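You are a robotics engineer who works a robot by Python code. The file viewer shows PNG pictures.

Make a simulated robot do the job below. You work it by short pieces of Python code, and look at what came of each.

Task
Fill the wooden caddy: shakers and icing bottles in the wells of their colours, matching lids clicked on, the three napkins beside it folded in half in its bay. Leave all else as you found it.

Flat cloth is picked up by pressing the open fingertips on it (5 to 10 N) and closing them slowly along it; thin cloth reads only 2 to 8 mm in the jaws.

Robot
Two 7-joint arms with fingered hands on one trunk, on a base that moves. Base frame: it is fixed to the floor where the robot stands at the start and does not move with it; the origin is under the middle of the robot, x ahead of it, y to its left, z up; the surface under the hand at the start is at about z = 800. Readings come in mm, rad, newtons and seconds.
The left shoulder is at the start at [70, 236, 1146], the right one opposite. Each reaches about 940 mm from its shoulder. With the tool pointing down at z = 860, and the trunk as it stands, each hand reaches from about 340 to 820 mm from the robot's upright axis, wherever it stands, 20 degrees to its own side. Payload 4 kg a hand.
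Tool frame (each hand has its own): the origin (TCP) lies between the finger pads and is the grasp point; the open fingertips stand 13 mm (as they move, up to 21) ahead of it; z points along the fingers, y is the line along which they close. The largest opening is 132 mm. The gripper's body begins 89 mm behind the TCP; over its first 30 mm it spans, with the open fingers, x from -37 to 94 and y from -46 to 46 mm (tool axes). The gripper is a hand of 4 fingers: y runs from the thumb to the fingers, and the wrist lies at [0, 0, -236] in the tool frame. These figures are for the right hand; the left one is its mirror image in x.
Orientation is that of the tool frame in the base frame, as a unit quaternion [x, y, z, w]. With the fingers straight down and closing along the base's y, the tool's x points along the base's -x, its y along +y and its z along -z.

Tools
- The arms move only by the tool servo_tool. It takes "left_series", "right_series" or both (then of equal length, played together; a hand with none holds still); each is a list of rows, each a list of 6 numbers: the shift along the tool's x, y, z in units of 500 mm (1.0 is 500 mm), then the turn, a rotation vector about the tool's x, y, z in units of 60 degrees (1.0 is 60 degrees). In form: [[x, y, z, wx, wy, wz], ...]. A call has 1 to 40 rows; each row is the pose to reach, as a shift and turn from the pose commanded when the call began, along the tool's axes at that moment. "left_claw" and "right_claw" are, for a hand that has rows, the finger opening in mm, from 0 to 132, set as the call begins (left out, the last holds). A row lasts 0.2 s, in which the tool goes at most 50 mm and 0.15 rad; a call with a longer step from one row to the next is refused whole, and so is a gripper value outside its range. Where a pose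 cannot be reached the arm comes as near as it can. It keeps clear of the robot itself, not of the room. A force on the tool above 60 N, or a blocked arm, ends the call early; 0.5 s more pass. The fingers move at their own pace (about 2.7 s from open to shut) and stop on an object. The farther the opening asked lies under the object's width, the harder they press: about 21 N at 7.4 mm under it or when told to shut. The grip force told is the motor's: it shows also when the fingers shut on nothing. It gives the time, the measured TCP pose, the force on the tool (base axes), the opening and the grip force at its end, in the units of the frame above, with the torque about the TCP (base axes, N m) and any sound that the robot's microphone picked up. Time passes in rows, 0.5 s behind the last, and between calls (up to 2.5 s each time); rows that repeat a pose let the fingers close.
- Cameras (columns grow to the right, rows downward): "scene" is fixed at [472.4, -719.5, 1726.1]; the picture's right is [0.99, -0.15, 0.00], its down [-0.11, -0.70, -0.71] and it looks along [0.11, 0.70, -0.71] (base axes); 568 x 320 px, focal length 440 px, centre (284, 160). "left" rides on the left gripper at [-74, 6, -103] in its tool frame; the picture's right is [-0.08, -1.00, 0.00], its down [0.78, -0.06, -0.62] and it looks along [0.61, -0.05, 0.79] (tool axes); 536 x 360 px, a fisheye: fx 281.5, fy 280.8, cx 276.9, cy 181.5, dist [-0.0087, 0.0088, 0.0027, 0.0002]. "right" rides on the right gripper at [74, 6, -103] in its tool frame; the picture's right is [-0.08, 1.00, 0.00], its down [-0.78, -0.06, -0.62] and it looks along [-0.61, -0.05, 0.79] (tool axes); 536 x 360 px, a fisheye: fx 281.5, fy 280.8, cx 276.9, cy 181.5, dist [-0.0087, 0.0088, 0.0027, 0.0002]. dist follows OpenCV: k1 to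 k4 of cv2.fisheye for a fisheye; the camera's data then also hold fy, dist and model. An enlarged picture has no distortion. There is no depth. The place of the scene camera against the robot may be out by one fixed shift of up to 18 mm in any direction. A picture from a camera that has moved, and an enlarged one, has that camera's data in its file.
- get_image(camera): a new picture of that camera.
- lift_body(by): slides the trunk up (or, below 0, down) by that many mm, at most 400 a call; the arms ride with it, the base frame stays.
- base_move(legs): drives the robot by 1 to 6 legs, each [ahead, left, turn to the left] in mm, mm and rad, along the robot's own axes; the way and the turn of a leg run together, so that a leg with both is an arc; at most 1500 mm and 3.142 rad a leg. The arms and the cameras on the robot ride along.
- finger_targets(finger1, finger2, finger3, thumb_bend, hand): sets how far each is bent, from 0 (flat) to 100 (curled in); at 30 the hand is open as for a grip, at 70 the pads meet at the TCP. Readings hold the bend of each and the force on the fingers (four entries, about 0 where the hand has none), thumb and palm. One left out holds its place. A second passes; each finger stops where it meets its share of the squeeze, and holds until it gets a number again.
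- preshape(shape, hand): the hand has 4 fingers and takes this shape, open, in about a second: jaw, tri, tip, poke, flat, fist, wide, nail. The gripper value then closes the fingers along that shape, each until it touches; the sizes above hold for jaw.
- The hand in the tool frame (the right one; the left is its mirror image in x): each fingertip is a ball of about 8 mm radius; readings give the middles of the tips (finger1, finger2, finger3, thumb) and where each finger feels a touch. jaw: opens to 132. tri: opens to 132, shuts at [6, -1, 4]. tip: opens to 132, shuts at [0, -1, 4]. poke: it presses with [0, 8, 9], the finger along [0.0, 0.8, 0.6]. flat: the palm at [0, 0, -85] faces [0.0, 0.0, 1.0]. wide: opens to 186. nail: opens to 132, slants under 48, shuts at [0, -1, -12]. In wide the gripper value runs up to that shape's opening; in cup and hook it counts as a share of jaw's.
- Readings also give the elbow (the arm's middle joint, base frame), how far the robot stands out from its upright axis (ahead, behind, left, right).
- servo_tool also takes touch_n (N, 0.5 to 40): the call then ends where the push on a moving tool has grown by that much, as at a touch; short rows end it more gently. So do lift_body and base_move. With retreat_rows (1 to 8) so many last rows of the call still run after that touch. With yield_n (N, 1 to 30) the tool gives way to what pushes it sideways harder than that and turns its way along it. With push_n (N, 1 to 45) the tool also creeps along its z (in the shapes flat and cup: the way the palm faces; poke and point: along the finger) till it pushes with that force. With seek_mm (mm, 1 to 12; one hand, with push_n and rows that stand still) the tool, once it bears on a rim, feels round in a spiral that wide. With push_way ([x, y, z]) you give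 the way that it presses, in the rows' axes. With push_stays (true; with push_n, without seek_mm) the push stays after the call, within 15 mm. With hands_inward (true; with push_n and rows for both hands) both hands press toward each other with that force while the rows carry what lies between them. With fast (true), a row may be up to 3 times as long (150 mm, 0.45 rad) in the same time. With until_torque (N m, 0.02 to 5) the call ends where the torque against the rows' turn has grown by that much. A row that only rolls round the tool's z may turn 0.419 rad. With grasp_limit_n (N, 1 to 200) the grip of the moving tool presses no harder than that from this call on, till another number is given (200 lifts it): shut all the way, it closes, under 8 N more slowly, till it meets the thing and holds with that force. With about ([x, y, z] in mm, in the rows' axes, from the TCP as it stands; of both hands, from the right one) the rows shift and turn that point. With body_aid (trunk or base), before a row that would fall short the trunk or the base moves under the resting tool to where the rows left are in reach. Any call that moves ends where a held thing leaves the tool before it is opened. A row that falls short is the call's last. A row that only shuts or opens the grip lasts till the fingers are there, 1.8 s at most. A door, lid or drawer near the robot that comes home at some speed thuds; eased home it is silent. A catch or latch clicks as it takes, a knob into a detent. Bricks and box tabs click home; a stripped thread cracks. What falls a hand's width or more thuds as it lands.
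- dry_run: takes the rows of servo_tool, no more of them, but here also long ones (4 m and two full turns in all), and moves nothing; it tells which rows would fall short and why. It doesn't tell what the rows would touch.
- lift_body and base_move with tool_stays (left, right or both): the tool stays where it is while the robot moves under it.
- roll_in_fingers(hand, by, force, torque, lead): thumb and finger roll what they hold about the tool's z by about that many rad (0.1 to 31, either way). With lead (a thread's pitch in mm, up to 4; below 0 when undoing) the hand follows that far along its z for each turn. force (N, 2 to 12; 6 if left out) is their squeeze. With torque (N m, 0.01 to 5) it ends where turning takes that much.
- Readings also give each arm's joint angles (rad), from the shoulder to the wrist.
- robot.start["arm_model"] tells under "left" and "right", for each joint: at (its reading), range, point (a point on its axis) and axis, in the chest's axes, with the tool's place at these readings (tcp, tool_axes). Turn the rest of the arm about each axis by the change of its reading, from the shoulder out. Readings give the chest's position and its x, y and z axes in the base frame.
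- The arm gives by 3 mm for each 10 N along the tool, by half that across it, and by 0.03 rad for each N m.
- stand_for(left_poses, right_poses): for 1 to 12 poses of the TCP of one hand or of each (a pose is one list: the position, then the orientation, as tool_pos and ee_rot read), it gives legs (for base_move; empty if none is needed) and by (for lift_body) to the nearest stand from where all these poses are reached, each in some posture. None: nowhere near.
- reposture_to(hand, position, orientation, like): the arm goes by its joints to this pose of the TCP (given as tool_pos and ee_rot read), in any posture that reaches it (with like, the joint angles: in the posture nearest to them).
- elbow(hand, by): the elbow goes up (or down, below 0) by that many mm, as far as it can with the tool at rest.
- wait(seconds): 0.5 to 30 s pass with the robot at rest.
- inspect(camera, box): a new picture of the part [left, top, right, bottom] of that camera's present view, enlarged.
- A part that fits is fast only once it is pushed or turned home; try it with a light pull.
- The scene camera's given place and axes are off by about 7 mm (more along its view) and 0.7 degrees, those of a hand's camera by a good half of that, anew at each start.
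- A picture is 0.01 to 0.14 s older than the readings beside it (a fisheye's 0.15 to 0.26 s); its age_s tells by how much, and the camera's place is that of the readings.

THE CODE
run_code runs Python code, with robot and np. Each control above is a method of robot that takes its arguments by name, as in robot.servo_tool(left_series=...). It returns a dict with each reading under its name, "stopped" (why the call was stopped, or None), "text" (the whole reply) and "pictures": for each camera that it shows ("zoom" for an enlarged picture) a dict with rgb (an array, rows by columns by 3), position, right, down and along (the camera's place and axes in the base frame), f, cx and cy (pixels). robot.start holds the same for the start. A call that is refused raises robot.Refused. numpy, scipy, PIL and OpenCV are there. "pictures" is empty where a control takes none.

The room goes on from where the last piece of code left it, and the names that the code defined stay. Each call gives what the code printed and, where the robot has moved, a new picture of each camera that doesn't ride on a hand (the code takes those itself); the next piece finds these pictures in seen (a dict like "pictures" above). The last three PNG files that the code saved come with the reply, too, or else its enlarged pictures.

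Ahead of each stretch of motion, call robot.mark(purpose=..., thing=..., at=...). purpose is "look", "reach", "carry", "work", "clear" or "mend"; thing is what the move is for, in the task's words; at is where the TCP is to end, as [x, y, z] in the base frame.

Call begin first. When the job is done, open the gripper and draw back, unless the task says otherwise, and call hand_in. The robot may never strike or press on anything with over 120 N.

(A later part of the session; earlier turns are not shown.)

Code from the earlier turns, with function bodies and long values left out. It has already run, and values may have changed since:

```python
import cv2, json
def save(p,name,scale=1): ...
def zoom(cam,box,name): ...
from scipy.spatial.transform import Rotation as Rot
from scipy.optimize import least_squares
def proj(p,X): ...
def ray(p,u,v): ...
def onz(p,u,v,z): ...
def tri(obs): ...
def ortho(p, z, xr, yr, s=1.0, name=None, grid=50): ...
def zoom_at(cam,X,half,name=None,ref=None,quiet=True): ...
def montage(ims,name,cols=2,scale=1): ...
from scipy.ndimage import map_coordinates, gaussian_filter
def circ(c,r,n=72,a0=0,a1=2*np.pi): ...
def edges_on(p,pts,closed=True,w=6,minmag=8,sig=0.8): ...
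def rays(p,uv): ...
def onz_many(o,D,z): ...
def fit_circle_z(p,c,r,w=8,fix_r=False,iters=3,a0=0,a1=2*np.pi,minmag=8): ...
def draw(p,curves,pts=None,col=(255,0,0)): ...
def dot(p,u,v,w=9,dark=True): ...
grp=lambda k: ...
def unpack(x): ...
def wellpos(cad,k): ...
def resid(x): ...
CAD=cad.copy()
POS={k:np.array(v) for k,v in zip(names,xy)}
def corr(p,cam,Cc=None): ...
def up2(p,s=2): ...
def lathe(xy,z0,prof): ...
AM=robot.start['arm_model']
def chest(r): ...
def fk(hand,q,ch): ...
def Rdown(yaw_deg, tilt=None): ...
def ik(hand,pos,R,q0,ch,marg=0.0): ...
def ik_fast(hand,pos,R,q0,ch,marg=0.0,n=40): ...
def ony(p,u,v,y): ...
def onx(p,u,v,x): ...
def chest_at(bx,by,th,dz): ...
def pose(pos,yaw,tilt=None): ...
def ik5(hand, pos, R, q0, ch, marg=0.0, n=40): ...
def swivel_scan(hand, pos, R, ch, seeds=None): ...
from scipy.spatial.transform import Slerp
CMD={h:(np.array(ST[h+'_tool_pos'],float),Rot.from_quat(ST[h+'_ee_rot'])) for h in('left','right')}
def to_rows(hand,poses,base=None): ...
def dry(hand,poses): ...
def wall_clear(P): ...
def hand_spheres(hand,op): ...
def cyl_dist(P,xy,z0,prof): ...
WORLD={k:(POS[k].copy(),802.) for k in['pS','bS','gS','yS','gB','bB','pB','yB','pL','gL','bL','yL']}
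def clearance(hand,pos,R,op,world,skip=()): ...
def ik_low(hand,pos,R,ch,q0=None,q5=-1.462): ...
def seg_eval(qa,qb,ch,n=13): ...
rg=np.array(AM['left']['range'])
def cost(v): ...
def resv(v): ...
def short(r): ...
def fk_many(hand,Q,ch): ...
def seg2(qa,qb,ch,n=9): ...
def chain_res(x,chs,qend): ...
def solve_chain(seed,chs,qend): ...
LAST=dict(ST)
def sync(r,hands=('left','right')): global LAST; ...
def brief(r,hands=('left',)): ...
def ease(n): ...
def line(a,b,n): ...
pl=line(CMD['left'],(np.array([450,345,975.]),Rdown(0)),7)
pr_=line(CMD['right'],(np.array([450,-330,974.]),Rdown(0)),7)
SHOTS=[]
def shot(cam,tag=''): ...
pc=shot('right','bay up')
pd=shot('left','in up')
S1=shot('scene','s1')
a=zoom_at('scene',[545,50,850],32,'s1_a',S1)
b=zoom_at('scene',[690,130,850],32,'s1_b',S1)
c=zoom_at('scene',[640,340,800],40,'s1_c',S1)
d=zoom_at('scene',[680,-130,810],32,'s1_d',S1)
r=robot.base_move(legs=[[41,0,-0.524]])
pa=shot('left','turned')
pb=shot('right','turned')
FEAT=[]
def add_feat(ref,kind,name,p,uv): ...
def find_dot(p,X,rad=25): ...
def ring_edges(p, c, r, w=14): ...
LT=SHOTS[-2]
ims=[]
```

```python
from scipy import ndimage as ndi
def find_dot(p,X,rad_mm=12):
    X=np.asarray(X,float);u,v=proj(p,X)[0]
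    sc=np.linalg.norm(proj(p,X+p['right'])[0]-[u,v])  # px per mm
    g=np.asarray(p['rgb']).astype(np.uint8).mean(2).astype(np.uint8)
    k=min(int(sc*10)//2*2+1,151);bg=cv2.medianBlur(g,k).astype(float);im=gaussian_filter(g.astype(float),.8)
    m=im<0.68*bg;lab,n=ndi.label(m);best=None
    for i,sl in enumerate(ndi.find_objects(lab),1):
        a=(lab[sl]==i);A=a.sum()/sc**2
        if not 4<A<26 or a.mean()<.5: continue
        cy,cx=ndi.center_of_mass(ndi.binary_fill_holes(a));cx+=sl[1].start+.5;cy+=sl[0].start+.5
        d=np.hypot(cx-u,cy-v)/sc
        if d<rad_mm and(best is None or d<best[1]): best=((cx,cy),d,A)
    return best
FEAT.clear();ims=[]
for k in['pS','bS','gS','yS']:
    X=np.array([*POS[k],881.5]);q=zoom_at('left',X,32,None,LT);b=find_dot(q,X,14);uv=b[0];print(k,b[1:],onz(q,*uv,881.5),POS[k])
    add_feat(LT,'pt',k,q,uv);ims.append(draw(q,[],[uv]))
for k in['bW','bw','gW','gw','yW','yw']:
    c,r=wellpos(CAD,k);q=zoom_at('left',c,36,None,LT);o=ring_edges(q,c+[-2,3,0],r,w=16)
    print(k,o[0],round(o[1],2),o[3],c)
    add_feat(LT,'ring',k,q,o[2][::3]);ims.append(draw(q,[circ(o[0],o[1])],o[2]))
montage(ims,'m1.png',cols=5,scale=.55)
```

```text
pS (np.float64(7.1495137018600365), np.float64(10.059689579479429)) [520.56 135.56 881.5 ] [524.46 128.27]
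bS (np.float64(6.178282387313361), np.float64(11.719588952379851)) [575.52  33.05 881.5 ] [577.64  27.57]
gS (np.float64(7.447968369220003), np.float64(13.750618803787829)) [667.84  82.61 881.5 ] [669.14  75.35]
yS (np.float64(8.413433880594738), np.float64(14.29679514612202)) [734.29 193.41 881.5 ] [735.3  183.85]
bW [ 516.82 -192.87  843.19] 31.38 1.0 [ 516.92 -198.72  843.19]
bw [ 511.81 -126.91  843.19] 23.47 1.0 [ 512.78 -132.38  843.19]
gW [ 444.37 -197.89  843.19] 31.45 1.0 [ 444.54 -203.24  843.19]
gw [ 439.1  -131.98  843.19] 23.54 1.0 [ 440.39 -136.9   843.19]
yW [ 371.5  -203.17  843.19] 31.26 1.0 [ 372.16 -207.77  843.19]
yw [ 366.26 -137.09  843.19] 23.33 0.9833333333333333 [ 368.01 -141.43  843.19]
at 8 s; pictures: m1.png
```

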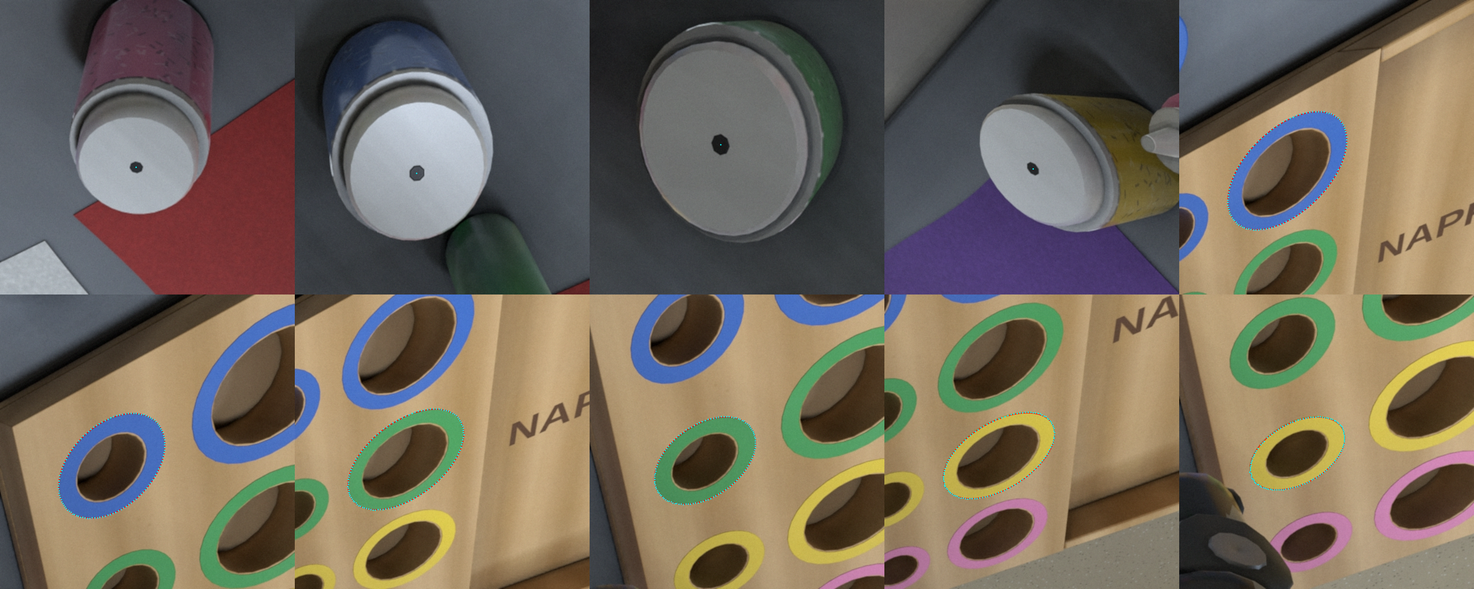

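```python
CHN=chest(LAST)
hov=np.array([576.,32.,1020.])
qb,e=ik_low('left',hov,Rdown(10),CHN,q5=-1.35);print(qb,e,fk('left',qb,CHN)[2][3])
robot.mark(purpose='reach',thing='blue shaker',at=[576,32,1020])
try:
    r=robot.reposture_to(hand='left',position=[float(v) for v in hov],orientation=[float(v) for v in Rdown(10).as_quat()],like=[float(v) for v in qb])
    sync(r,('left',));brief(r,('left','right'));print(r['left_elbow'],r['chest position']);print(r['text'][:300])
except robot.Refused as e: print('refused',e)
```

```text
[ 2.4   0.96 -2.27  2.12 -1.35  0.38 -1.39] 1.6947204788868316e-12 [ 495.44  305.68 1374.26]
refused it found no way there; nothing moved
at 8 s; pictures: scene
```

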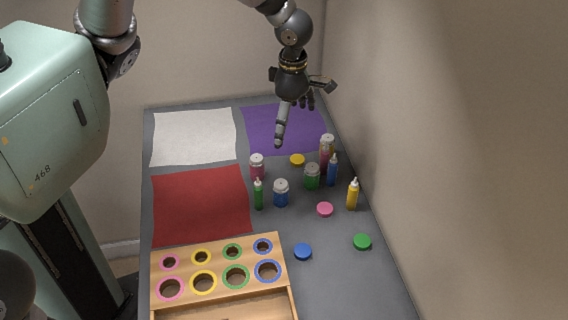

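```python
def Rtilt(yaw,tilt,az):
    # fingers lean toward azimuth az by tilt degrees
    a=np.radians(az);return Rot.from_rotvec(np.radians(tilt)*np.array([np.sin(a),-np.cos(a),0]))*Rdown(yaw)
print(Rtilt(0,30,0).apply([0,0,1]))
qL=np.array(LAST['left_joint angles']);CHN=chest(LAST)
def null_walk(hand,pos,R,q,ch,sign,steps=80,lim=(1.42,-.32)):
    # follow the self-motion with q3 falling (sign=-1); joint limits ignored, margins reported
    out=[];q=q.copy();Rm=R.as_matrix()
    for it in range(steps):
        for _ in range(6):
            p,Rt,pts,ax=fk(hand,q,ch);e=np.concatenate([pos-p,Rot.from_matrix(Rm@Rt.T).as_rotvec()*250])
            J=np.vstack([np.cross(ax,p-pts).T,ax.T*250]);dq=J.T@np.linalg.solve(J@J.T+np.eye(6)*(10+.05*e@e),e);q+=dq
            if np.linalg.norm(e)<.5:break
        out.append(np.concatenate([q,pts[3],[np.linalg.norm(e)]]))
        n=np.linalg.svd(J)[2][-1];n*=np.sign(n[2])*sign;q=q+n*.15
        if q[2]<-.2: break
    return np.array(out)
HS=hand_spheres('left',132)[::2]
cand=[]
for x,y,z in[(720,300,1000),(720,360,1000),(680,360,1000),(720,240,1000),(720,300,950),(700,340,940)]:
  for tilt,az in[(50,0),(60,0),(50,25),(65,20)]:
    pos=np.array([x,y,z],float);R=Rtilt(0,tilt,az)
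    q=qL.copy()
    for pp,RR in line(CMD['left'],(pos,R),8): q,e=ik_fast('left',pp,RR,q,CHN)
    w=null_walk('left',pos,R,q,CHN,-1);i=np.argmin(w[:,9]);w=w[:i+1]
    H=R.apply(HS[:,:3])+pos
    print((x,y,z),tilt,az,'e',round(e),'q2min',w[:,1].min().round(2),'q5max',np.abs(w[:,4]).max().round(2),'q6',w[:,5].min().round(2),'q4',w[:,3].max().round(2),'elbow',w[-1,7:10].round(),'wall',(wall_clear(H)-HS[:,3]).min().round(),'low',(H[:,2]-HS[:,3]).min().round())
```

```text
[ 0.5   0.   -0.87]
(720, 300, 1000) 50 0 e 0 q2min 0.07 q5max 4.17 q6 -1.14 q4 2.24 elbow [387. 293. 953.] wall 46.0 low 971.0
(720, 300, 1000) 60 0 e 0 q2min 0.15 q5max 3.01 q6 -1.25 q4 2.27 elbow [ 515.  106. 1051.] wall 49.0 low 969.0
(720, 300, 1000) 50 25 e 0 q2min -0.35 q5max 2.28 q6 -1.1 q4 2.28 elbow [440. 146. 958.] wall 56.0 low 963.0
(720, 300, 1000) 65 20 e 0 q2min -0.49 q5max 0.67 q6 -1.17 q4 2.34 elbow [255. 180. 880.] wall 54.0 low 965.0
(720, 360, 1000) 50 0 e 0 q2min 0.27 q5max 3.06 q6 -1.17 q4 2.14 elbow [ 507.  195. 1036.] wall 43.0 low 971.0
(720, 360, 1000) 60 0 e 0 q2min 0.64 q5max 0.97 q6 -0.62 q4 2.2 elbow [ 209.  429. 1009.] wall 46.0 low 969.0
(720, 360, 1000) 50 25 e 0 q2min -0.13 q5max 2.34 q6 -1.22 q4 2.22 elbow [455. 174. 971.] wall 53.0 low 963.0
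(720, 360, 1000) 65 20 e 0 q2min -0.31 q5max 0.41 q6 -1.2 q4 2.28 elbow [265. 165. 880.] wall 51.0 low 965.0
(680, 360, 1000) 50 0 e 0 q2min 0.34 q5max 4.13 q6 -1.0 q4 2.25 elbow [364. 310. 950.] wall 73.0 low 971.0
(680, 360, 1000) 60 0 e 0 q2min 0.6 q5max 0.96 q6 -0.58 q4 2.3 elbow [ 157.  448. 1046.] wall 74.0 low 969.0
(680, 360, 1000) 50 25 e 0 q2min -0.11 q5max 2.93 q6 -1.17 q4 2.34 elbow [440. 230. 968.] wall 73.0 low 963.0
(680, 360, 1000) 65 20 e 0 q2min -0.34 q5max 0.74 q6 -1.27 q4 2.39 elbow [247. 160. 878.] wall 72.0 low 965.0
(720, 240, 1000) 50 0 e 0 q2min -0.16 q5max 3.88 q6 -1.15 q4 2.31 elbow [417. 250. 956.] wall 50.0 low 971.0
(720, 240, 1000) 60 0 e 0 q2min -0.12 q5max 2.76 q6 -1.3 q4 2.35 elbow [ 488.   47. 1035.] wall 53.0 low 969.0
(720, 240, 1000) 50 25 e 0 q2min -0.55 q5max 2.19 q6 -0.97 q4 2.3 elbow [427. 108. 951.] wall 59.0 low 963.0
(720, 240, 1000) 65 20 e 0 q2min -0.68 q5max 1.27 q6 -1.04 q4 2.36 elbow [291. 152. 885.] wall 57.0 low 965.0
(720, 300, 950) 50 0 e 0 q2min 0.06 q5max 2.83 q6 -1.3 q4 2.19 elbow [ 488.  119. 1009.] wall 46.0 low 921.0
(720, 300, 950) 60 0 e 0 q2min 0.14 q5max 2.53 q6 -1.36 q4 2.2 elbow [ 527.   78. 1085.] wall 49.0 low 919.0
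(720, 300, 950) 50 25 e 0 q2min -0.38 q5max 1.89 q6 -1.22 q4 2.23 elbow [375. 159. 915.] wall 56.0 low 913.0
(720, 300, 950) 65 20 e 0 q2min -0.52 q5max 0.51 q6 -1.06 q4 2.27 elbow [217. 152. 877.] wall 54.0 low 915.0
(700, 340, 940) 50 0 e 0 q2min 0.23 q5max 2.89 q6 -1.25 q4 2.17 elbow [ 500.  146. 1021.] wall 64.0 low 911.0
(700, 340, 940) 60 0 e 0 q2min 0.7 q5max 1.02 q6 -0.73 q4 2.21 elbow [ 166.  470. 1083.] wall 67.0 low 909.0
(700, 340, 940) 50 25 e 0 q2min -0.27 q5max 1.76 q6 -1.31 q4 2.25 elbow [353. 169. 905.] wall 74.0 low 903.0
(700, 340, 940) 65 20 e 0 q2min 0.42 q5max 0.53 q6 -1.22 q4 2.27 elbow [ 186.  437. 1022.] wall 72.0 low 905.0
at 8 s; pictures: none, as the robot has not moved
```

```python
HS=hand_spheres('left',132)[::3]
def seg3(qa,qb,ch,n=9):
    o,P,R=seg2(qa,qb,ch,n)
    t=np.linspace(0,1,n)[:,None];Q=qa*(1-t)+qb*t
    _,_,el,elc,pc=fk_many('left',Q,ch);sh=np.array(AM['left']['point'][1])
    # clearance of upper arm from chest box (x<135,|y|<150)
    d=[]
    for f in(.35,.55,.75,1.):
        m=sh+(elc-sh)*f;d.append(np.hypot(np.maximum(m[:,0]-125,0),np.maximum(m[:,1]-140,0))-52)
    return np.column_stack([o,np.min(d,0)]),P,R
def chain_res2(x,q0,qend):
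    Q=[q0]+list(x.reshape(-1,7))+([qend] if qend is not None else []);out=[]
    for a,b in zip(Q[:-1],Q[1:]):
        o,P,R=seg3(a,b,CHN)
        dR=np.linalg.norm(Rot.from_matrix(R[1:]@R[:-1].transpose(0,2,1)).as_rotvec(),axis=1)
        out+=[np.linalg.norm(np.diff(P,axis=0),axis=1)*1.,dR*100,o[:,0]*.3,np.maximum(o[:,0]-150,0)*3,np.maximum(45-o[:,1],0)*5,np.maximum(40-o[:,2],0)*4,np.maximum(955-o[:,3],0)*4,np.maximum(910-o[:,4],0)*4,np.maximum(o[:,5]-25,0)*4,np.maximum(20-o[:,8],0)*5,np.maximum(330-o[:,7],0)*3]
    return np.concatenate(out)
rng=np.random.default_rng(0);R2=[]
lo=rg[:,0]+.06;hi=rg[:,1]-.06;lo[1]=-.3
base=np.array([[.9,-.25,1.1,1.9,1.3,-1.6,-1.2],[.6,.3,-.6,2.0,-1.3,-1.6,-1.5]])
for tr in range(10):
    seed=np.clip(base+rng.normal(size=(2,7))*[.3,.2,.3,.2,.2,.4,1.]*(tr>0),lo+.01,hi-.01)
    s=least_squares(chain_res2,seed.ravel(),args=(qL,qb),bounds=(np.tile(lo,2),np.tile(hi,2)),max_nfev=60);R2.append(s)
R2.sort(key=lambda s:s.cost);print([round(s.cost) for s in R2])
def show_chain(Q):
    for a,b in zip(Q[:-1],Q[1:]):
        print(b);o,P,R=seg3(a,b,CHN,7);print(np.hstack([P,o,R[:,:,2]*100]).round().astype(int))
show_chain([qL]+list(R2[0].x.reshape(-1,7))+[qb])
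```

```text
[128027, 139062, 153034, 154041, 154041, 154061, 155203, 157357, 157375, 157429]
[ 0.9  -0.3   1.43  2.44 -0.23 -1.95 -0.49]
[[ 597   60 1058    0  125  425 1044 1520  -43  168  442   16    0    0 -100]
 [ 653  175  985   42   83  361  952 1459   30  169  432   25   23   21  -95]
 [ 683  302  976   87   80  314  928 1379   38  170  393   35   45   47  -76]
 [ 704  380 1022  159   61  289  964 1288   -7  169  371   41   67   57  -47]
 [ 723  377 1071  170   52  286 1006 1192  -57  168  389   41   87   42  -28]
 [ 721  308 1072  114   40  307 1002 1099  -57  166  422   36   94    8  -33]
 [ 666  226 1015    0   72  349  953 1016    0  162  417   26   75  -21  -62]]
[ 0.43  0.15 -0.42  2.2  -1.41 -1.95 -2.25]
[[ 666  226 1015    0   72  349  953 1016   -2  162  417   26   75  -21  -62]
 [ 707  196 1084   83   37  343 1013 1000  -71  185  467   32   78  -15  -61]
 [ 730  136 1136  144   40  341 1094  984 -123  206  518   38   81   -9  -58]
 [ 734   54 1158  171   43  343 1109  969 -145  224  562   42   84   -5  -54]
 [ 715  -38 1145  158   50  348 1067  953 -132  241  593   47   88   -6  -48]
 [ 673 -123 1095  100  108  357 1015  938  -82  257  600   51   89  -12  -44]
 [ 605 -187 1013    0  189  340  952  924    0  274  574   57   87  -23  -44]]
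[ 2.4   0.96 -2.27  2.12 -1.35  0.38 -1.39]
[[ 605 -187 1013    0  189  340  952  924    0  274  574   57   87  -23  -44]
 [ 553 -297 1062  131  217  282 1000  996  -49  312  585   73   72  -60  -36]
 [ 516 -325 1045  168  242  220  990 1087  -32  351  567   91   53  -71  -47]
 [ 532 -279 1003  119  222  189  959 1184   10  392  558  106   44  -59  -68]
 [ 576 -180  982   42  179  187  951 1273   31  432  546  117   40  -33  -86]
 [ 599  -63  993   26  153  209  971 1339   20  470  506  127   26   -8  -96]
 [ 576   32 1020    0  138  144 1006 1374   -7  506  438  138    0    0 -100]]
at 8 s; pictures: none, as the robot has not moved
```

```python
def swivel(hand,pos,R,q,ch,phis):
    _,_,pts,_=fk(hand,q,ch);sh=pts[1]
    wr=pos-R.apply([0,0,236.]);a=(wr-sh);a/=np.linalg.norm(a)
    dn=np.array([0,0,-1.]);dn-=a*(dn@a);dn/=np.linalg.norm(dn);side=np.cross(a,dn)*(1 if hand=='left' else -1)
    def ang(q):
        e=fk(hand,q,ch)[2][3]-sh;return np.arctan2(e@side,e@dn)
    phi0=np.degrees(ang(q));out=[];Rm=R.as_matrix();q=q.copy()
    for phi in np.arange(phi0,phis,10):
        for _ in range(8):
            p,Rt,pts,ax=fk(hand,q,ch);e3=pts[3]-sh;u,v=e3@side,e3@dn
            Je=np.cross(ax,pts[3]-pts).T;Je[:,3:]=0
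            Ja=(v*(side@Je)-u*(dn@Je))/(u*u+v*v)
            e=np.concatenate([pos-p,Rot.from_matrix(Rm@Rt.T).as_rotvec()*250,[(np.radians(phi)-np.arctan2(u,v))*200]])
            if np.linalg.norm(e)<1:break
            J=np.vstack([np.cross(ax,p-pts).T,ax.T*250,Ja*200]);q+=np.linalg.solve(J.T@J+np.eye(7)*(5+.03*e@e),J.T@e)
        out.append(np.concatenate([[phi],q,pts[3]]))
    return np.array(out)
def body_clear(Q):
    _,_,el,elc,pc=fk_many('left',Q,CHN);sh=np.array(AM['left']['point'][1]);d=[]
    for f in(.35,.55,.75,1.):
        m=sh+(elc-sh)*f;d.append(np.hypot(np.maximum(m[:,0]-125,0),np.maximum(m[:,1]-140,0))-52)
    return np.min(d,0)
HS=hand_spheres('left',132)[::2];out=[]
for x,y,z in[(730,y,z) for y in(220,260,300,340) for z in(930,980,1040)]:
  for tilt,az in[(t,a) for t in(50,60,70) for a in(0,10,20)]:
    pos=np.array([x,y,z],float);R=Rtilt(-10,tilt,az);q=qL.copy()
    for pp,RR in line(CMD['left'],(pos,R),5): q,e=ik_fast('left',pp,RR,q,CHN)
    w=swivel('left',pos,R,q,CHN,11)
    if len(w)<3: continue
    Q=w[:,1:8];H=R.apply(HS[:,:3])+pos
    m=[(Q[:,1].min()+.4),1.466-np.abs(Q[:,4]).max(),2.513-Q[:,3].max(),Q[:,0].min()+1.15,body_clear(Q).min()/150,(w[:,10].min()-870)/100,(1.3-Q[:,1].max())]
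    out.append((min(m),(x,y,z,tilt,az),np.array(m),w[0,0],(wall_clear(H)-HS[:,3]).min(),(H[:,2]-HS[:,3]).min()))
out.sort(key=lambda t:-t[0])
for o in out[:12]:print(o[1],o[2],round(o[3]),round(o[4]),round(o[5]))
```

```text
(730, 340, 930, 50, 20) [0.19 0.29 0.36 1.15 0.25 0.13 1.03] -151 34 888
(730, 340, 980, 60, 10) [0.22 0.12 0.3  1.25 0.25 0.23 0.79] -167 37 945
(730, 340, 930, 60, 10) [0.14 0.6  0.35 1.11 0.2  0.11 0.74] -164 37 895
(730, 340, 980, 60, 20) [0.1  0.77 0.27 1.07 0.17 0.11 1.09] -150 41 935
(730, 340, 980, 70, 10) [0.23 0.18 0.29 1.15 0.23 0.09 0.65] -169 44 944
(730, 300, 980, 60, 10) [0.08 0.46 0.24 1.15 0.11 0.16 0.95] -161 39 945
(730, 300, 930, 50, 10) [0.2  0.08 0.34 1.3  0.26 0.25 0.96] -158 33 898
(730, 340, 930, 70, 10) [0.17 0.19 0.37 1.06 0.1  0.08 0.72] -156 44 894
(730, 300, 930, 50, 20) [0.06 0.14 0.33 1.24 0.17 0.21 1.12] -147 36 888
(730, 260, 930, 50, 10) [0.06 0.14 0.3  1.23 0.16 0.11 1.11] -154 35 898
(730, 300, 980, 70, 10) [0.06 0.48 0.24 1.04 0.05 0.08 0.96] -154 46 944
(730, 340, 930, 60, 20) [0.04 1.31 0.34 1.11 0.08 0.08 1.03] -148 41 885
at 8 s; pictures: none, as the robot has not moved
```

```python
def chk_steps(hand,poses):
    pp,Rp=CMD[hand];ds=[];dr=[]
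    for p,R in poses:
        ds.append(np.linalg.norm(p-pp));dr.append((Rp.inv()*R).magnitude());pp,Rp=p,R
    return max(ds),max(dr)
def path_clear(hand,poses,op,world=None,skip=()):
    w=WORLD if world is None else world
    return min((clearance(hand,p,R,op,w,skip) for p,R in poses),key=lambda t:t[0])
def move(hand,poses,claw=None,show=True,**kw):
    args={hand+'_series':to_rows(hand,poses)}
    if claw is not None: args[hand+'_claw']=claw
    r=getattr(robot,'servo_tool')(**args,**kw)
    global LAST
    LAST=r
    if r['stopped'] is None and not any(k in kw for k in('push_n','yield_n')): CMD[hand]=(np.array(poses[-1][0],float),poses[-1][1])
    else: sync(r,(hand,))
    if show: brief(r,(hand,))
    return r
tgt=(np.array([722.,335,955]),Rtilt(-15,55,16))
n=11;ps=line(CMD['left'],tgt,n)
ps=[(p+np.array([0,0,35*np.sin(np.pi*t)]),R) for (p,R),t in zip(ps,ease(n))]
print(chk_steps('left',ps),path_clear('left',ps,132),short(dry('left',ps)))
q=qL.copy()
for pp,RR in ps:
    q,e=ik_fast('left',pp,RR,q,CHN)
w=swivel('left',*tgt,q,CHN,21);print(np.column_stack([w,body_clear(w[:,1:8]),wall_clear(w[:,8:11])-52])[::2])
```

```text
(np.float64(37.89225647060871), 0.11611732918073504) (np.float64(40.36877112581237), 'wall') every row is in reach
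[[-156.05    2.26    0.33    2.28    2.22    0.42   -0.88   -2.05  510.05  140.6  1415.09   94.12  244.26]
 [-136.05    2.01    0.13    2.14    2.22    0.6    -0.92   -1.84  524.82   56.   1356.89   78.13  234.09]
 [-116.05    1.75   -0.04    1.95    2.21    0.77   -0.98   -1.62  522.15   -6.28 1275.43   65.63  240.14]
 [ -96.05    1.46   -0.16    1.73    2.2     0.92   -1.05   -1.4   502.98  -39.34 1181.79   54.5   261.11]
 [ -76.05    1.15   -0.21    1.48    2.19    1.03   -1.13   -1.15  469.95  -41.01 1087.81   43.85  294.24]
 [ -56.05    0.84   -0.2     1.23    2.19    1.06   -1.22   -0.83  425.66  -14.32 1003.89   35.61  337.07]
 [ -36.05    0.54   -0.17    1.03    2.2     0.86   -1.3    -0.33  367.79   32.06  936.59   32.97  392.42]
 [ -16.05    0.25   -0.1     1.08    2.23   -0.18   -1.33    0.85  299.51   98.65  891.74   38.64  341.94]
 [   3.95    0.05    0.13    1.08    2.2    -0.95   -1.28    1.81  283.77  203.51  886.7    69.33  236.09]]
at 8 s; pictures: scene
```

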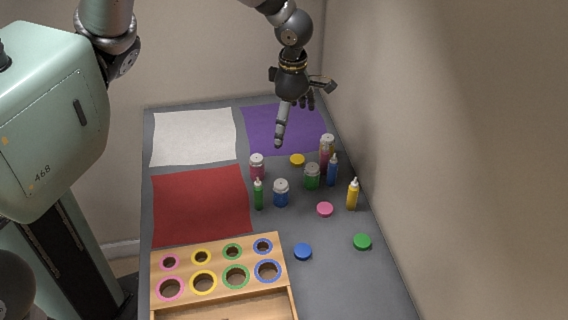

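```python
robot.mark(purpose='reach',thing='blue shaker',at=[722,335,955])
r=move('left',ps,claw=60);print(r['left_elbow'],r['chest position'])
pl1=shot('left','tilted')
by=895-r['left_elbow'][2]
r=robot.elbow(hand='left',by=float(by));LAST=r;brief(r);print(r['left_elbow'],r['chest position']);print(r['text'][:200])
save(shot('left','tilted2'),'m1.png',2)
```

```text
t=11.5 stop=None
 left pos=[723.1 335.4 954.1] yaw=-2.8 zax=[0.785, 0.229, -0.575] F=[ 0.4  0.9 -0.8] M=[-0.06 -0.07 -0.06] op=59.1 grip=0.0 q=[ 2.23  0.3   2.25  2.23  0.45 -0.89 -2.02]
  left joints allow a turn about the tool's z of: [5.934, -5.585]
[514.9, 128.1, 1409.0] [42.2, -12.2, 1225.8]
Traceback (most recent call last):
  File "code38", line 6, in <module>
    r=robot.elbow(hand='left',by=float(by));LAST=r;brief(r);print(r['left_elbow'],r['chest position']);print(r['text'][:200])
Refused: -514.0 is not a number from -400 to 400
at 12 s; pictures: scene
```

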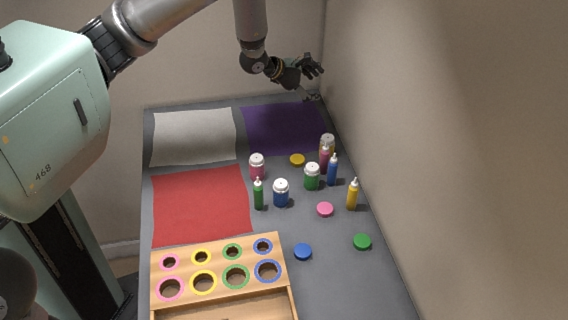

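```python
r=robot.elbow(hand='left',by=-400);LAST=r;brief(r);print(r['left_elbow'],r['chest position'])
def spline_path(keys,n=None,vmax=42,wmax=0.135,hand='left',start=None,ease_in=True,ease_out=True,minrows=2):
    """smooth path through key poses, rows spaced by speed limits with eased ends"""
    from scipy.interpolate import PchipInterpolator
    K=[CMD[hand] if start is None else start]+list(keys)
    d=[max(np.linalg.norm(b[0]-a[0])/vmax,(a[1].inv()*b[1]).magnitude()/wmax,1e-3) for a,b in zip(K[:-1],K[1:])]
    s=np.concatenate([[0],np.cumsum(d)])
    f=PchipInterpolator(s,np.array([k[0] for k in K]),axis=0);sl=Slerp(s,Rot.concatenate([k[1] for k in K]))
    u=np.linspace(0,s[-1],600);P=f(u);R=sl(u)
    c=np.concatenate([[0],np.cumsum(np.maximum(np.linalg.norm(np.diff(P,axis=0),axis=1)/vmax,(R[:-1].inv()*R[1:]).magnitude()/wmax))])
    m=max(minrows,int(np.ceil(c[-1]))) if n is None else n
    while True:
        v=np.ones(m)
        if m>2:
            if ease_in: v[0]=.5
            if ease_out: v[-1]=.4;v[-2]=min(v[-2],.8)
        if v.sum()>=c[-1] or n is not None: break
        m+=1
    uu=np.interp(np.cumsum(v)/v.sum()*c[-1],c,u);uu[-1]=s[-1]
    return [(f(t),sl(t)) for t in uu]
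keysA=[(np.array([715.,180,1000]),Rtilt(-15,60,-5)),(np.array([660.,-40,1010]),Rtilt(-15,58,-50)),(np.array([600.,-40,1000]),Rtilt(0,28,-70)),(np.array([576.,32,985]),Rdown(10))]
psA=spline_path(keysA);print(len(psA),chk_steps('left',psA),path_clear('left',psA,60),short(dry('left',psA)))
```

```text
t=14.3 stop=None
 left pos=[722.7 334.7 954.1] yaw=-2.8 zax=[0.785, 0.231, -0.575] F=[ 0.5  0.8 -0.9] M=[-0.05 -0.07 -0.05] op=59.4 grip=0.0 q=[ 0.89 -0.21  1.26  2.2   1.09 -1.21 -0.91]
[435.1, -18.9, 1016.0] [42.1, -12.8, 1225.3]
21 (np.float64(40.181411721527994), 0.12915988813088242) (np.float64(44.828986283516656), 'wall') left hand would fall short: row 18, 19, 20, 21 (row 18: the arm would meet the robot's body; short by 7.0 mm and 0.052 rad; another posture of the arm reaches the last pose; with body_aid the robot looks for a place from which the rows are in reach)
at 14 s; pictures: scene
```

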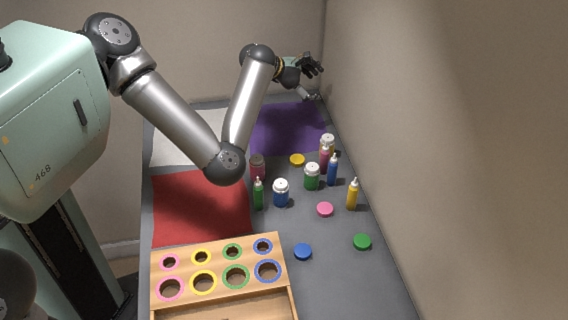

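```python
qL=np.array(LAST['left_joint angles']);CHN=chest(LAST)
def trace(ps,q,every=2,hand='left'):
    q=q.copy();prev=CMD[hand];out=[]
    for i,(p,R) in enumerate(ps):
        for pp,RR in line(prev,(p,R),2): q,e=ik_fast(hand,pp,RR,q,CHN,n=15)
        prev=(p,R);out.append(q.copy())
        if every and(i%every==0 or i==len(ps)-1): print(i+1,p.round(),q,round(e),fk(hand,q,CHN)[2][3].round())
    return np.array(out)
_=trace(psA,qL)
for nm,keysB in{'B':[(np.array([715.,180,1000]),Rtilt(-15,65,-10)),(np.array([650.,-60,1010]),Rtilt(-15,65,-70)),(np.array([570.,-110,1000]),Rtilt(0,35,-110)),(np.array([576.,32,985]),Rdown(10))],
  'C':[(np.array([715.,180,1000]),Rtilt(-15,70,-15)),(np.array([620.,-60,1010]),Rtilt(-15,70,-80)),(np.array([540.,-80,1000]),Rtilt(0,45,-120)),(np.array([576.,32,985]),Rdown(10))],
  'D':[(np.array([720.,150,1000]),Rtilt(-15,65,-15)),(np.array([700.,-130,1000]),Rtilt(-15,55,-60)),(np.array([630.,-150,985]),Rtilt(0,25,-100)),(np.array([576.,32,985]),Rdown(10))]}.items():
    ps=spline_path(keysB);print(nm,len(ps),path_clear('left',ps,60),short(dry('left',ps)))
```

```text
1 [722. 316. 962.] [ 0.88 -0.2   1.21  2.21  1.23 -1.23 -0.98] 0 [ 433.  -18. 1013.]
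3 [719. 240. 988.] [ 1.44 -0.24  1.58  2.3   1.47 -1.11 -1.7 ] 0 [ 487.  -61. 1182.]
5 [ 713.  162. 1001.] [ 1.8  -0.22  1.89  2.36  1.47 -1.03 -1.97] 0 [ 486.  -55. 1295.]
7 [ 701.   82. 1006.] [ 1.94 -0.28  1.99  2.37  1.47 -0.89 -1.91] 0 [ 461.  -68. 1336.]
9 [ 683.    4. 1009.] [ 2.05 -0.31  2.13  2.35  1.47 -0.79 -1.84] 0 [ 442.  -70. 1367.]
11 [ 661.  -40. 1010.] [ 2.18 -0.08  2.35  2.31  1.47 -0.61 -1.98] 0 [ 471.    2. 1408.]
13 [ 636.  -40. 1008.] [ 2.25 -0.27  2.27  2.32  1.34 -0.41 -1.58] 0 [ 422.  -43. 1425.]
15 [ 611.  -40. 1003.] [ 2.29 -0.38  2.24  2.28  1.28 -0.16 -1.27] 0 [ 391.  -68. 1429.]
17 [594. -36. 998.] [ 2.39 -0.4   2.36  2.21  1.09  0.09 -1.02] 0 [ 366.  -65. 1451.]
19 [581.   1. 990.] [ 2.47 -0.4   2.47  2.19  0.85  0.31 -0.9 ] 0 [ 350.  -58. 1467.]
21 [576.  32. 985.] [ 2.46 -0.4   2.48  2.17  0.76  0.43 -0.86] 0 [ 352.  -59. 1464.]
B 25 (np.float64(44.94437754306523), 'wall') left hand would fall short: row 22, 23, 24, 25 (row 22: the arm would meet the robot's body; short by 19.0 mm and 0.087 rad; another posture of the arm reaches the last pose; with body_aid the robot looks for a place from which the rows are in reach)
C 28 (np.float64(42.845351849598316), 'pB') left hand would fall short: row 26, 27, 28 (row 26: the arm would meet the robot's body; short by 18.0 mm and 0.087 rad; another posture of the arm reaches the last pose; with body_aid the robot looks for a place from which the rows are in reach)
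D 24 (np.float64(41.347208835621466), 'bB') left hand would fall short: row 19, 20, 21, 22, 23, 24 (row 19: the arm would meet the robot's body; short by 9.0 mm and 0.052 rad; another posture of the arm reaches the last pose; with body_aid the robot looks for a place from which the rows are in reach)
at 14 s; pictures: scene
```

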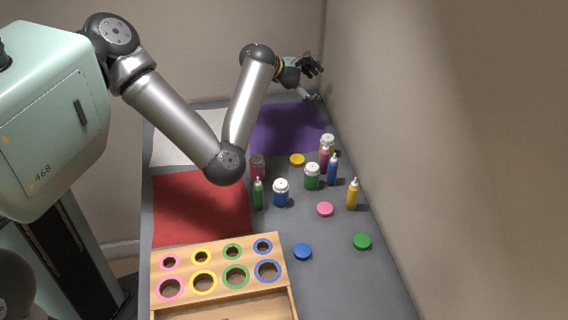

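```python
r=robot.elbow(hand='left',by=-125);LAST=r;brief(r);print(r['left_elbow'],r['chest position'])
qL=np.array(LAST['left_joint angles']);CHN=chest(LAST)
V={'A':keysA,
   'E':[(np.array([705.,200,990]),Rtilt(-15,58,-15)),(np.array([650.,70,1000]),Rtilt(-10,45,-55)),(np.array([576.,32,985]),Rdown(10))],
   'F':[(np.array([690.,210,990]),Rtilt(-10,50,-25)),(np.array([576.,32,985]),Rdown(10))]}
for nm,k in V.items():
    ps=spline_path(k);print(nm,len(ps),path_clear('left',ps,60),short(dry('left',ps)));_=trace(ps,qL,3)
```

```text
t=16.5 stop=None
 left pos=[722.6 335.  954.9] yaw=-2.9 zax=[0.788, 0.228, -0.572] F=[ 0.3  0.9 -0.9] M=[-0.05 -0.08 -0.06] op=59.4 grip=0.1 q=[ 0.27 -0.12  1.08  2.24 -0.12 -1.34  0.76]
[304.2, 89.9, 893.9] [41.6, -12.4, 1225.1]
A 21 (np.float64(44.828986283516656), 'wall') left hand would fall short: row 13, 14, 15, 16, 17, 18, 19, 20, 21 (row 13: joint 6 at its end (1 is at the shoulder); short by 6.0 mm and 0.07 rad; another posture of the arm reaches the last pose; with body_aid the robot looks for a place from which the rows are in reach)
1 [722. 316. 962.] [ 0.3  -0.15  1.07  2.26 -0.12 -1.36  0.76] 0 [306.  76. 898.]
4 [717. 201. 997.] [ 0.49 -0.4   1.    2.38  0.16 -1.44  0.45] 0 [308. -25. 943.]
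7 [ 701.   82. 1006.] [ 0.35 -0.37  0.66  2.4   0.33 -1.61  0.71] 0 [281.  -5. 923.]
10 [ 672.  -27. 1010.] [ 0.36 -0.4   0.47  2.36  0.59 -1.77  0.74] 0 [276. -19. 931.]
13 [ 636.  -40. 1008.] [ 0.4  -0.4   0.52  2.36  0.19 -2.01  1.27] 4 [287. -25. 936.]
16 [ 602.  -40. 1000.] [ 0.29 -0.4   0.47  2.37 -0.21 -2.01  1.8 ] 64 [258.  -9. 922.]
19 [581.   1. 990.] [ 0.07 -0.09  0.2   2.41 -0.   -2.01  2.03] 108 [253. 106. 882.]
21 [576.  32. 985.] [-0.    0.    0.2   2.42  0.   -2.01  2.08] 128 [247. 147. 878.]
E 17 (np.float64(45.24558256954674), 'wall') left hand would fall short: row 14, 16, 17 (row 14: the arm would meet the robot's body; short by 11.0 mm and 0.105 rad; another posture of the arm reaches the last pose; with body_aid the robot looks for a place from which the rows are in reach)
1 [721. 316. 961.] [ 0.37 -0.18  1.14  2.25 -0.16 -1.39  0.72] 0 [320.  57. 908.]
4 [708. 213. 988.] [ 0.85 -0.4   1.39  2.35  0.01 -1.67  0.29] 0 [ 381.  -63. 1011.]
7 [681. 123. 997.] [ 0.67 -0.37  1.09  2.36 -0.01 -1.97  0.78] 0 [355. -40. 974.]
10 [ 646.   66. 1000.] [ 0.48 -0.4   0.82  2.37  0.13 -2.01  1.06] 44 [307. -28. 944.]
13 [612.  42. 996.] [ 0.19 -0.2   0.43  2.42  0.   -2.01  1.68] 70 [269.  61. 894.]
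16 [581.  32. 987.] [ 0.02 -0.02  0.21  2.43 -0.   -2.01  2.05] 120 [250. 139. 879.]
17 [576.  32. 985.] [-0.    0.    0.2   2.42 -0.   -2.01  2.08] 128 [247. 147. 878.]
F 14 (np.float64(44.86651194137664), 'wall') left hand would fall short: row 10, 13, 14 (row 10: the arm would meet the robot's body; short by 5.0 mm and 0.017 rad; another posture of the arm reaches the last pose; with body_aid the robot looks for a place from which the rows are in reach)
1 [721. 323. 960.] [ 0.35 -0.15  1.12  2.24 -0.14 -1.41  0.74] 0 [321.  70. 904.]
4 [704. 253. 985.] [ 0.69 -0.22  1.26  2.29 -0.08 -1.8   0.6 ] 0 [390.   3. 965.]
7 [678. 181. 990.] [ 0.62 -0.24  1.1   2.34 -0.13 -2.01  0.96] 0 [372.   1. 955.]
10 [636. 109. 989.] [ 0.2  -0.1   0.54  2.4  -0.12 -2.01  1.66] 51 [290.  92. 891.]
13 [584.  42. 986.] [ 0.02  0.01  0.23  2.42 -0.   -2.01  2.04] 118 [253. 147. 879.]
14 [576.  32. 985.] [-0.    0.    0.2   2.42  0.   -2.01  2.08] 128 [247. 147. 878.]
at 17 s; pictures: scene
```

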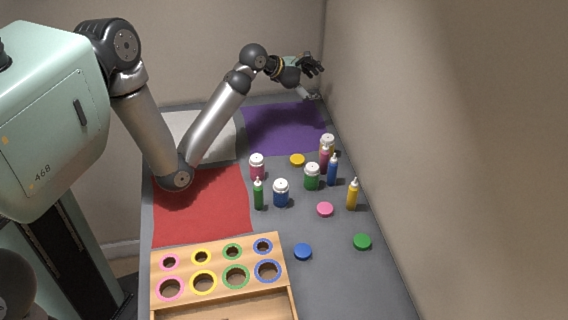

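```python
o,P,R=seg3(qL,qb,CHN,7);print(np.hstack([P,o,R[:,:,2]*100]).round().astype(int))
HS=hand_spheres('left',60)[::2]
V={'G':[(np.array([730.,150,1030]),Rtilt(-15,78,-20)),(np.array([640.,-80,1030]),Rtilt(-15,75,-70)),(np.array([570.,-90,1000]),Rtilt(0,35,-100)),(np.array([576.,32,985]),Rdown(10))],
   'H':[(np.array([735.,170,1010]),Rtilt(-15,75,-20)),(np.array([690.,0,1010]),Rtilt(-15,72,-60)),(np.array([620.,-30,1000]),Rtilt(0,40,-85)),(np.array([576.,32,985]),Rdown(10))],
   'I':[(np.array([735.,220,1000]),Rtilt(-15,75,-20)),(np.array([680.,80,1000]),Rtilt(-15,70,-65)),(np.array([620.,30,995]),Rtilt(0,40,-90)),(np.array([576.,32,985]),Rdown(10))],
   'J':[(np.array([740.,100,1010]),Rtilt(-15,72,-20)),(np.array([740.,-170,1010]),Rtilt(-15,62,-45)),(np.array([660.,-170,990]),Rtilt(0,30,-75)),(np.array([576.,32,985]),Rdown(10))]}
for nm,k in V.items():
    ps=spline_path(k);print(nm,len(ps),path_clear('left',ps,60),short(dry('left',ps))[:200]);_=trace(ps,qL,4)
```

```text
[[ 719  337  957    0   43  347  913  894    0  221  407   36   79   23  -57]
 [ 810   79 1324  378  -21  326 1244  961 -367  272  616   58   97  -18   18]
 [ 606 -177 1540  562  142  239 1389 1064 -583  317  569   80   46  -67   59]
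 [ 402 -344 1455  601  354  195 1337 1175 -498  361  478   97   -5  -97   23]
 [ 407 -354 1232  473  322  188 1152 1274 -275  407  488  110   -6  -89  -44]
 [ 530 -196 1077  241  208  209 1028 1345 -120  457  515  123   12  -45  -88]
 [ 576   33 1020    0  138  143 1006 1374  -63  506  438  138    0    0 -100]]
G 27 (np.float64(41.434681920709295), 'wall') left hand would fall short: row 12, 13, 14, 15, 16, 17, 18, 19, 20, 21, 22, 23, 24, 25, 26, 27 (row 12: joint 2, 6 at its end (1 is at the shoulder); short by 10.0 mm and 0.052 rad; another posture of
1 [724. 319. 964.] [ 0.41 -0.2   1.18  2.25 -0.19 -1.36  0.69] 0 [327.  47. 913.]
5 [ 730.  193. 1024.] [ 1.51 -0.37  1.99  2.34 -0.2  -1.63 -0.14] 0 [ 454.  -97. 1194.]
9 [ 714.   60. 1030.] [ 1.73 -0.4   2.28  2.31 -0.66 -1.84  0.33] 0 [ 442. -107. 1257.]
13 [ 658.  -64. 1030.] [ 1.91 -0.4   2.57  2.27 -1.1  -2.01  0.83] 34 [ 429. -107. 1309.]
17 [ 608.  -86. 1023.] [ 1.79 -0.4   2.57  2.18 -1.36 -2.01  1.31] 102 [ 436. -111. 1270.]
21 [ 570.  -90. 1002.] [ 1.68 -0.4   2.57  2.25 -1.47 -2.01  1.5 ] 179 [ 438. -112. 1236.]
25 [573. -12. 988.] [ 1.67 -0.4   2.57  2.51 -1.47 -2.01  1.34] 177 [ 439. -112. 1231.]
27 [576.  32. 985.] [ 1.55 -0.4   2.42  2.51 -1.47 -2.01  1.38] 180 [ 440. -109. 1194.]
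H 25 (np.float64(35.8022122408928), 'wall') left hand would fall short: row 11, 12, 13, 14, 15, 16, 17, 18, 19, 20, 21, 22, 23, 24, 25 (row 11: joint 2, 6 at its end (1 is at the shoulder); short by 7.0 mm and 0.035 rad; another posture of the 
1 [725. 320. 962.] [ 0.41 -0.19  1.18  2.24 -0.19 -1.36  0.69] 0 [328.  48. 913.]
5 [ 735.  205. 1006.] [ 1.47 -0.32  2.    2.3  -0.25 -1.64 -0.08] 0 [ 464.  -85. 1179.]
9 [ 723.   83. 1010.] [ 1.53 -0.4   2.07  2.25 -0.45 -1.88  0.32] 0 [ 445. -105. 1198.]
13 [ 686.   -3. 1010.] [ 1.69 -0.4   2.35  2.19 -0.89 -2.01  0.83] 36 [ 442. -109. 1245.]
17 [ 638.  -27. 1004.] [ 1.79 -0.4   2.57  2.32 -1.47 -2.01  1.38] 90 [ 436. -111. 1272.]
21 [599. -17. 994.] [ 1.74 -0.4   2.57  2.5  -1.47 -2.01  1.35] 143 [ 437. -112. 1255.]
25 [576.  32. 985.] [ 1.55 -0.4   2.42  2.51 -1.47 -2.01  1.38] 180 [ 440. -109. 1194.]
I 25 (np.float64(30.151150948943027), 'pB') left hand would fall short: row 11, 12, 13, 14, 15, 16, 17, 18, 19, 20, 21, 22, 23, 24, 25 (row 11: joint 5, 7 at its end (1 is at the shoulder); short by 24.0 mm and 0.14 rad; another posture of the 
1 [725. 325. 961.] [ 0.45 -0.2   1.22  2.23 -0.22 -1.36  0.67] 0 [335.  42. 918.]
5 [735. 243. 997.] [ 1.47 -0.17  2.04  2.24 -0.31 -1.73 -0.1 ] 0 [ 498.  -45. 1179.]
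9 [ 721.  156. 1000.] [ 1.22 -0.28  1.74  2.19  0.   -2.01  0.19] 5 [ 460.  -62. 1105.]
13 [ 680.   81. 1000.] [ 1.36 -0.4   1.93  2.13 -0.35 -2.01  0.66] 79 [ 439. -100. 1145.]
17 [638.  37. 997.] [ 1.77 -0.4   2.53  2.4  -1.43 -2.01  1.34] 111 [ 437. -111. 1265.]
21 [601.  30. 992.] [ 1.72 -0.4   2.57  2.51 -1.47 -2.01  1.35] 140 [ 438. -112. 1247.]
25 [576.  32. 985.] [ 1.55 -0.4   2.42  2.51 -1.47 -2.01  1.38] 180 [ 440. -109. 1194.]
J 26 (np.float64(34.02182796246109), 'wall') left hand would fall short: row 15, 16, 17, 18, 19, 20, 21, 22, 23, 24, 25, 26 (row 15: joint 5 at its end (1 is at the shoulder); short by 8.0 mm and 0.122 rad; another posture of the arm reaches the
1 [724. 316. 962.] [ 0.36 -0.18  1.12  2.25 -0.16 -1.36  0.73] 0 [316.  60. 906.]
5 [ 738.  160. 1005.] [ 1.49 -0.39  2.15  2.3  -1.01 -1.51  0.56] 0 [ 446. -103. 1181.]
9 [ 740.   -2. 1010.] [ 1.73 -0.4   2.54  2.21 -1.47 -1.55  0.84] 19 [ 438. -111. 1254.]
13 [ 740. -164. 1010.] [ 1.72 -0.4   2.57  1.94 -1.47 -1.79  1.03] 83 [ 438. -112. 1249.]
17 [ 700. -170.  998.] [ 0.54 -0.37  0.37  1.95 -0.12 -1.83  1.82] 0 [328. -40. 960.]
21 [ 629. -130.  987.] [ 0.37 -0.29  0.2   2.05 -0.19 -2.01  2.19] 63 [301.   1. 925.]
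25 [581.  16. 985.] [ 0.04 -0.01  0.18  2.39  0.   -2.01  2.09] 123 [256. 136. 880.]
26 [576.  32. 985.] [-0.    0.    0.2   2.42  0.   -2.01  2.08] 128 [247. 147. 878.]
at 17 s; pictures: scene
```

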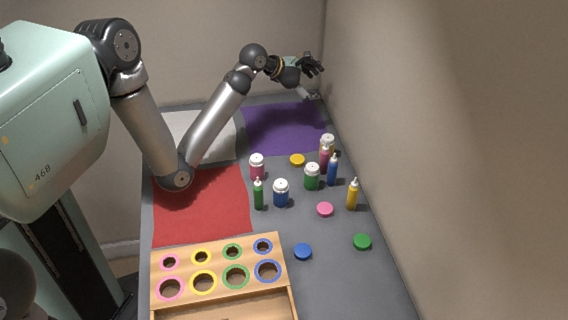

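```python
HS=hand_spheres('left',60)[::3]
def seg_cost(a,b):
    o,P,R=seg3(a,b,CHN)
    dR=np.linalg.norm(Rot.from_matrix(R[1:]@R[:-1].transpose(0,2,1)).as_rotvec(),axis=1)
    low=np.where(P[:,1]>280,905,950)
    return np.concatenate([np.linalg.norm(np.diff(P,axis=0),axis=1)*1.,dR*100,o[:,0]*.3,np.maximum(o[:,0]-150,0)*3,np.maximum(40-o[:,1],0)*5,np.maximum(40-o[:,2],0)*4,np.maximum(low-o[:,3],0)*4,np.maximum(885-o[:,4],0)*4,np.maximum(o[:,5]-25,0)*4,np.maximum(20-o[:,8],0)*5,np.maximum(330-o[:,7],0)*3])
def one_seg(x):
    p,Rm,_,_=fk('left',x,CHN);rot=(Rot.from_matrix(Rm).inv()*Rdown(10)).magnitude()
    return np.concatenate([seg_cost(qL,x),[max(x[2]+1.0,0)*900,max(x[4]+.9,0)*900,max(-1.0-x[5],0)*900,np.linalg.norm(p-[576,32,985])*.4,rot*45]])
lo=rg[:,0]+.06;hi=rg[:,1]-.06;lo[1]=-.3;R1=[]
for tr in range(8):
    seed=np.clip(np.array([.9,.7,-1.1,2.1,-1.3,-.8,0.])+rng.normal(size=7)*[.3,.2,.2,.2,.1,.3,1.]*(tr>0),lo+.01,hi-.01)
    R1.append(least_squares(one_seg,seed,bounds=(lo,hi),max_nfev=60))
R1.sort(key=lambda s:s.cost);print([round(s.cost) for s in R1]);show_chain([qL,R1[0].x])
f2=lambda x:np.concatenate([seg_cost(qL,x),seg_cost(x,qb)]);R2=[]
for tr in range(8):
    seed=np.clip(np.array([.5,.4,-.5,2.1,-1.3,-1.5,0.])+rng.normal(size=7)*[.3,.2,.2,.2,.1,.3,1.]*(tr>0),lo+.01,hi-.01)
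    R2.append(least_squares(f2,seed,bounds=(lo,hi),max_nfev=60))
R2.sort(key=lambda s:s.cost);print([round(s.cost) for s in R2]);show_chain([qL,R2[0].x,qb])
```

```text
[167015, 167031, 167043, 167044, 167054, 167535, 167962, 215672]
[ 1.46  1.38 -0.92  2.45 -0.89 -1.06  0.86]
[[ 719  337  957    0   47  347  928  894    0  221  407   36   79   23  -57]
 [ 800  232 1204  127  -18  318 1162  931 -247  302  529   67   99    9  -14]
 [ 767  111 1395  147   21  272 1297  994 -438  376  562   94   97  -10   22]
 [ 695   -1 1484  146   89  224 1342 1069 -527  442  557  117   86  -30   41]
 [ 652  -74 1479  159  129  177 1336 1142 -522  498  557  136   79  -45   41]
 [ 662  -82 1419  111  119  113 1302 1201 -462  542  570  151   82  -49   29]
 [ 703  -18 1339    0   81   47 1230 1235 -382  572  572  161   92  -38   12]]
[62845, 62845, 99763, 99802, 99866, 101271, 101329, 101381]
[-0.12  1.04  0.26  2.45 -1.41 -1.95  2.94]
[[ 719  337  957    0   47  347  928  894    0  221  407   36   79   23  -57]
 [ 739  317 1023   31   28  283  991  892  -66  286  434   61   82   24  -53]
 [ 743  290 1063   38   26  219 1029  903 -106  349  451   83   82   28  -49]
 [ 736  269 1086   32   35  159 1047  926 -129  407  456  103   82   37  -43]
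 [ 725  256 1100   22   51  106 1058  960 -143  459  453  122   83   46  -31]
 [ 712  246 1114   11   70   62 1065 1003 -157  504  447  137   86   49  -14]
 [ 699  231 1130    0   80   29 1069 1054 -173  539  443  150   91   41    6]]
[ 2.4   0.96 -2.27  2.12 -1.35  0.38 -1.39]
[[ 699  231 1130    0   80   29 1069 1054 -110  539  443  150   91   41    6]
 [ 725   80 1073  102   62   78 1021 1059  -53  530  542  146   97    2  -22]
 [ 695  -51 1039  147   99  123 1006 1094  -19  521  583  143   83  -32  -45]
 [ 644 -117 1009  166  135  156  977 1153   11  513  573  141   60  -46  -66]
 [ 607 -109  986  150  165  172  950 1228   34  508  537  139   38  -37  -85]
 [ 591  -48  987   89  171  167  963 1306   33  505  492  138   20  -16  -97]
 [ 576   33 1020    0  138  143 1006 1374    0  506  438  138    0    0 -100]]
at 17 s; pictures: none, as the robot has not moved
```

```python
def phi_of(q,hand='left',ch=None):
    ch=CHN if ch is None else ch
    p,Rm,pts,_=fk(hand,q,ch);sh=pts[1];a=p-Rm[:,2]*236-sh;a/=np.linalg.norm(a)
    dn=np.array([0,0,-1.]);dn-=a*(dn@a);dn/=np.linalg.norm(dn);side=np.cross(a,dn)*(1 if hand=='left' else -1)
    e=pts[3]-sh;return np.degrees(np.arctan2(e@side,e@dn))
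print('now',phi_of(qL))
cands=[]
for phit in(25,45,65):
    def one_seg(x):
        p,Rm,_,_=fk('left',x,CHN);rot=(Rot.from_matrix(Rm).inv()*Rdown(10)).magnitude()
        return np.concatenate([seg_cost(qL,x),[max(phit-phi_of(x),0)*30,max(-1.25-x[5],0)*900,np.linalg.norm(p-[576,32,985])*.45,rot*45]])
    R1=[]
    for tr in range(5):
        seed=np.clip(np.array([.3,.5,-.5,2.2,-1.0,-1.1,0.5])+rng.normal(size=7)*[.2,.2,.2,.1,.2,.2,1.]*(tr>0),lo+.01,hi-.01)
        R1.append(least_squares(one_seg,seed,bounds=(lo,hi),max_nfev=60))
    R1.sort(key=lambda s:s.cost);print(phit,[round(s.cost) for s in R1],phi_of(R1[0].x));show_chain([qL,R1[0].x]);cands.append(R1[0].x)
```

```text
now -17.926572625875306
25 [8077, 8077, 8078, 20749, 20749] 24.958706095333547
[-0.3   0.28  0.61  2.45 -0.57 -1.25  2.24]
[[ 719  337  957    0   47  347  928  894    0  221  407   36   79   23  -57]
 [ 722  330  981   24   46  312  953  886  -24  243  413   46   81   25  -53]
 [ 724  312  998   40   48  277  970  881  -41  265  424   54   84   24  -49]
 [ 723  286 1006   47   51  242  980  881  -49  286  436   61   86   21  -47]
 [ 717  254 1004   42   58  207  980  885  -47  307  447   69   87   17  -47]
 [ 705  219  993   27   71  174  970  892  -36  328  454   76   87   11  -48]
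 [ 684  183  972    0   91  141  949  903  -15  348  455   83   86    5  -51]]
45 [9673, 9692, 9761, 9781, 22586] 44.88201685382786
[-0.53  0.54  0.48  2.45 -0.04 -1.25  2.14]
[[ 719  337  957    0   47  347  928  894    0  221  407   36   79   23  -57]
 [ 719  348  987   32   50  293  958  884  -30  258  401   51   81   28  -52]
 [ 720  341 1010   53   52  238  982  883  -53  295  406   64   83   31  -47]
 [ 720  320 1021   63   54  185  994  891  -64  330  417   77   85   30  -44]
 [ 716  289 1019   58   60  135  993  907  -62  364  429   88   86   26  -43]
 [ 705  251 1001   37   72   89  977  931  -44  397  438  100   87   20  -45]
 [ 683  214  970    0   93   48  949  961  -13  427  438  111   86   13  -50]]
65 [24307, 24307, 24307, 24307, 24307] 63.18563721133908
[-0.42  0.87  0.64  2.45 -1.41 -1.29  2.94]
[[ 719  337  957    0   47  347  928  894    0  221  407   36   79   23  -57]
 [ 731  344 1013   57   38  279  981  887  -56  278  413   58   83   28  -48]
 [ 737  326 1049   90   33  212 1015  892  -92  333  428   78   86   28  -42]
 [ 737  294 1061   97   35  149 1026  911 -104  385  444   96   89   25  -39]
 [ 728  262 1050   80   44   92 1013  941  -93  434  452  113   89   22  -40]
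 [ 708  240 1022   45   62   45  983  980  -65  477  447  128   88   19  -43]
 [ 680  234  987    0   88    9  947 1025  -30  514  425  141   85   19  -49]]
at 17 s; pictures: none, as the robot has not moved
```

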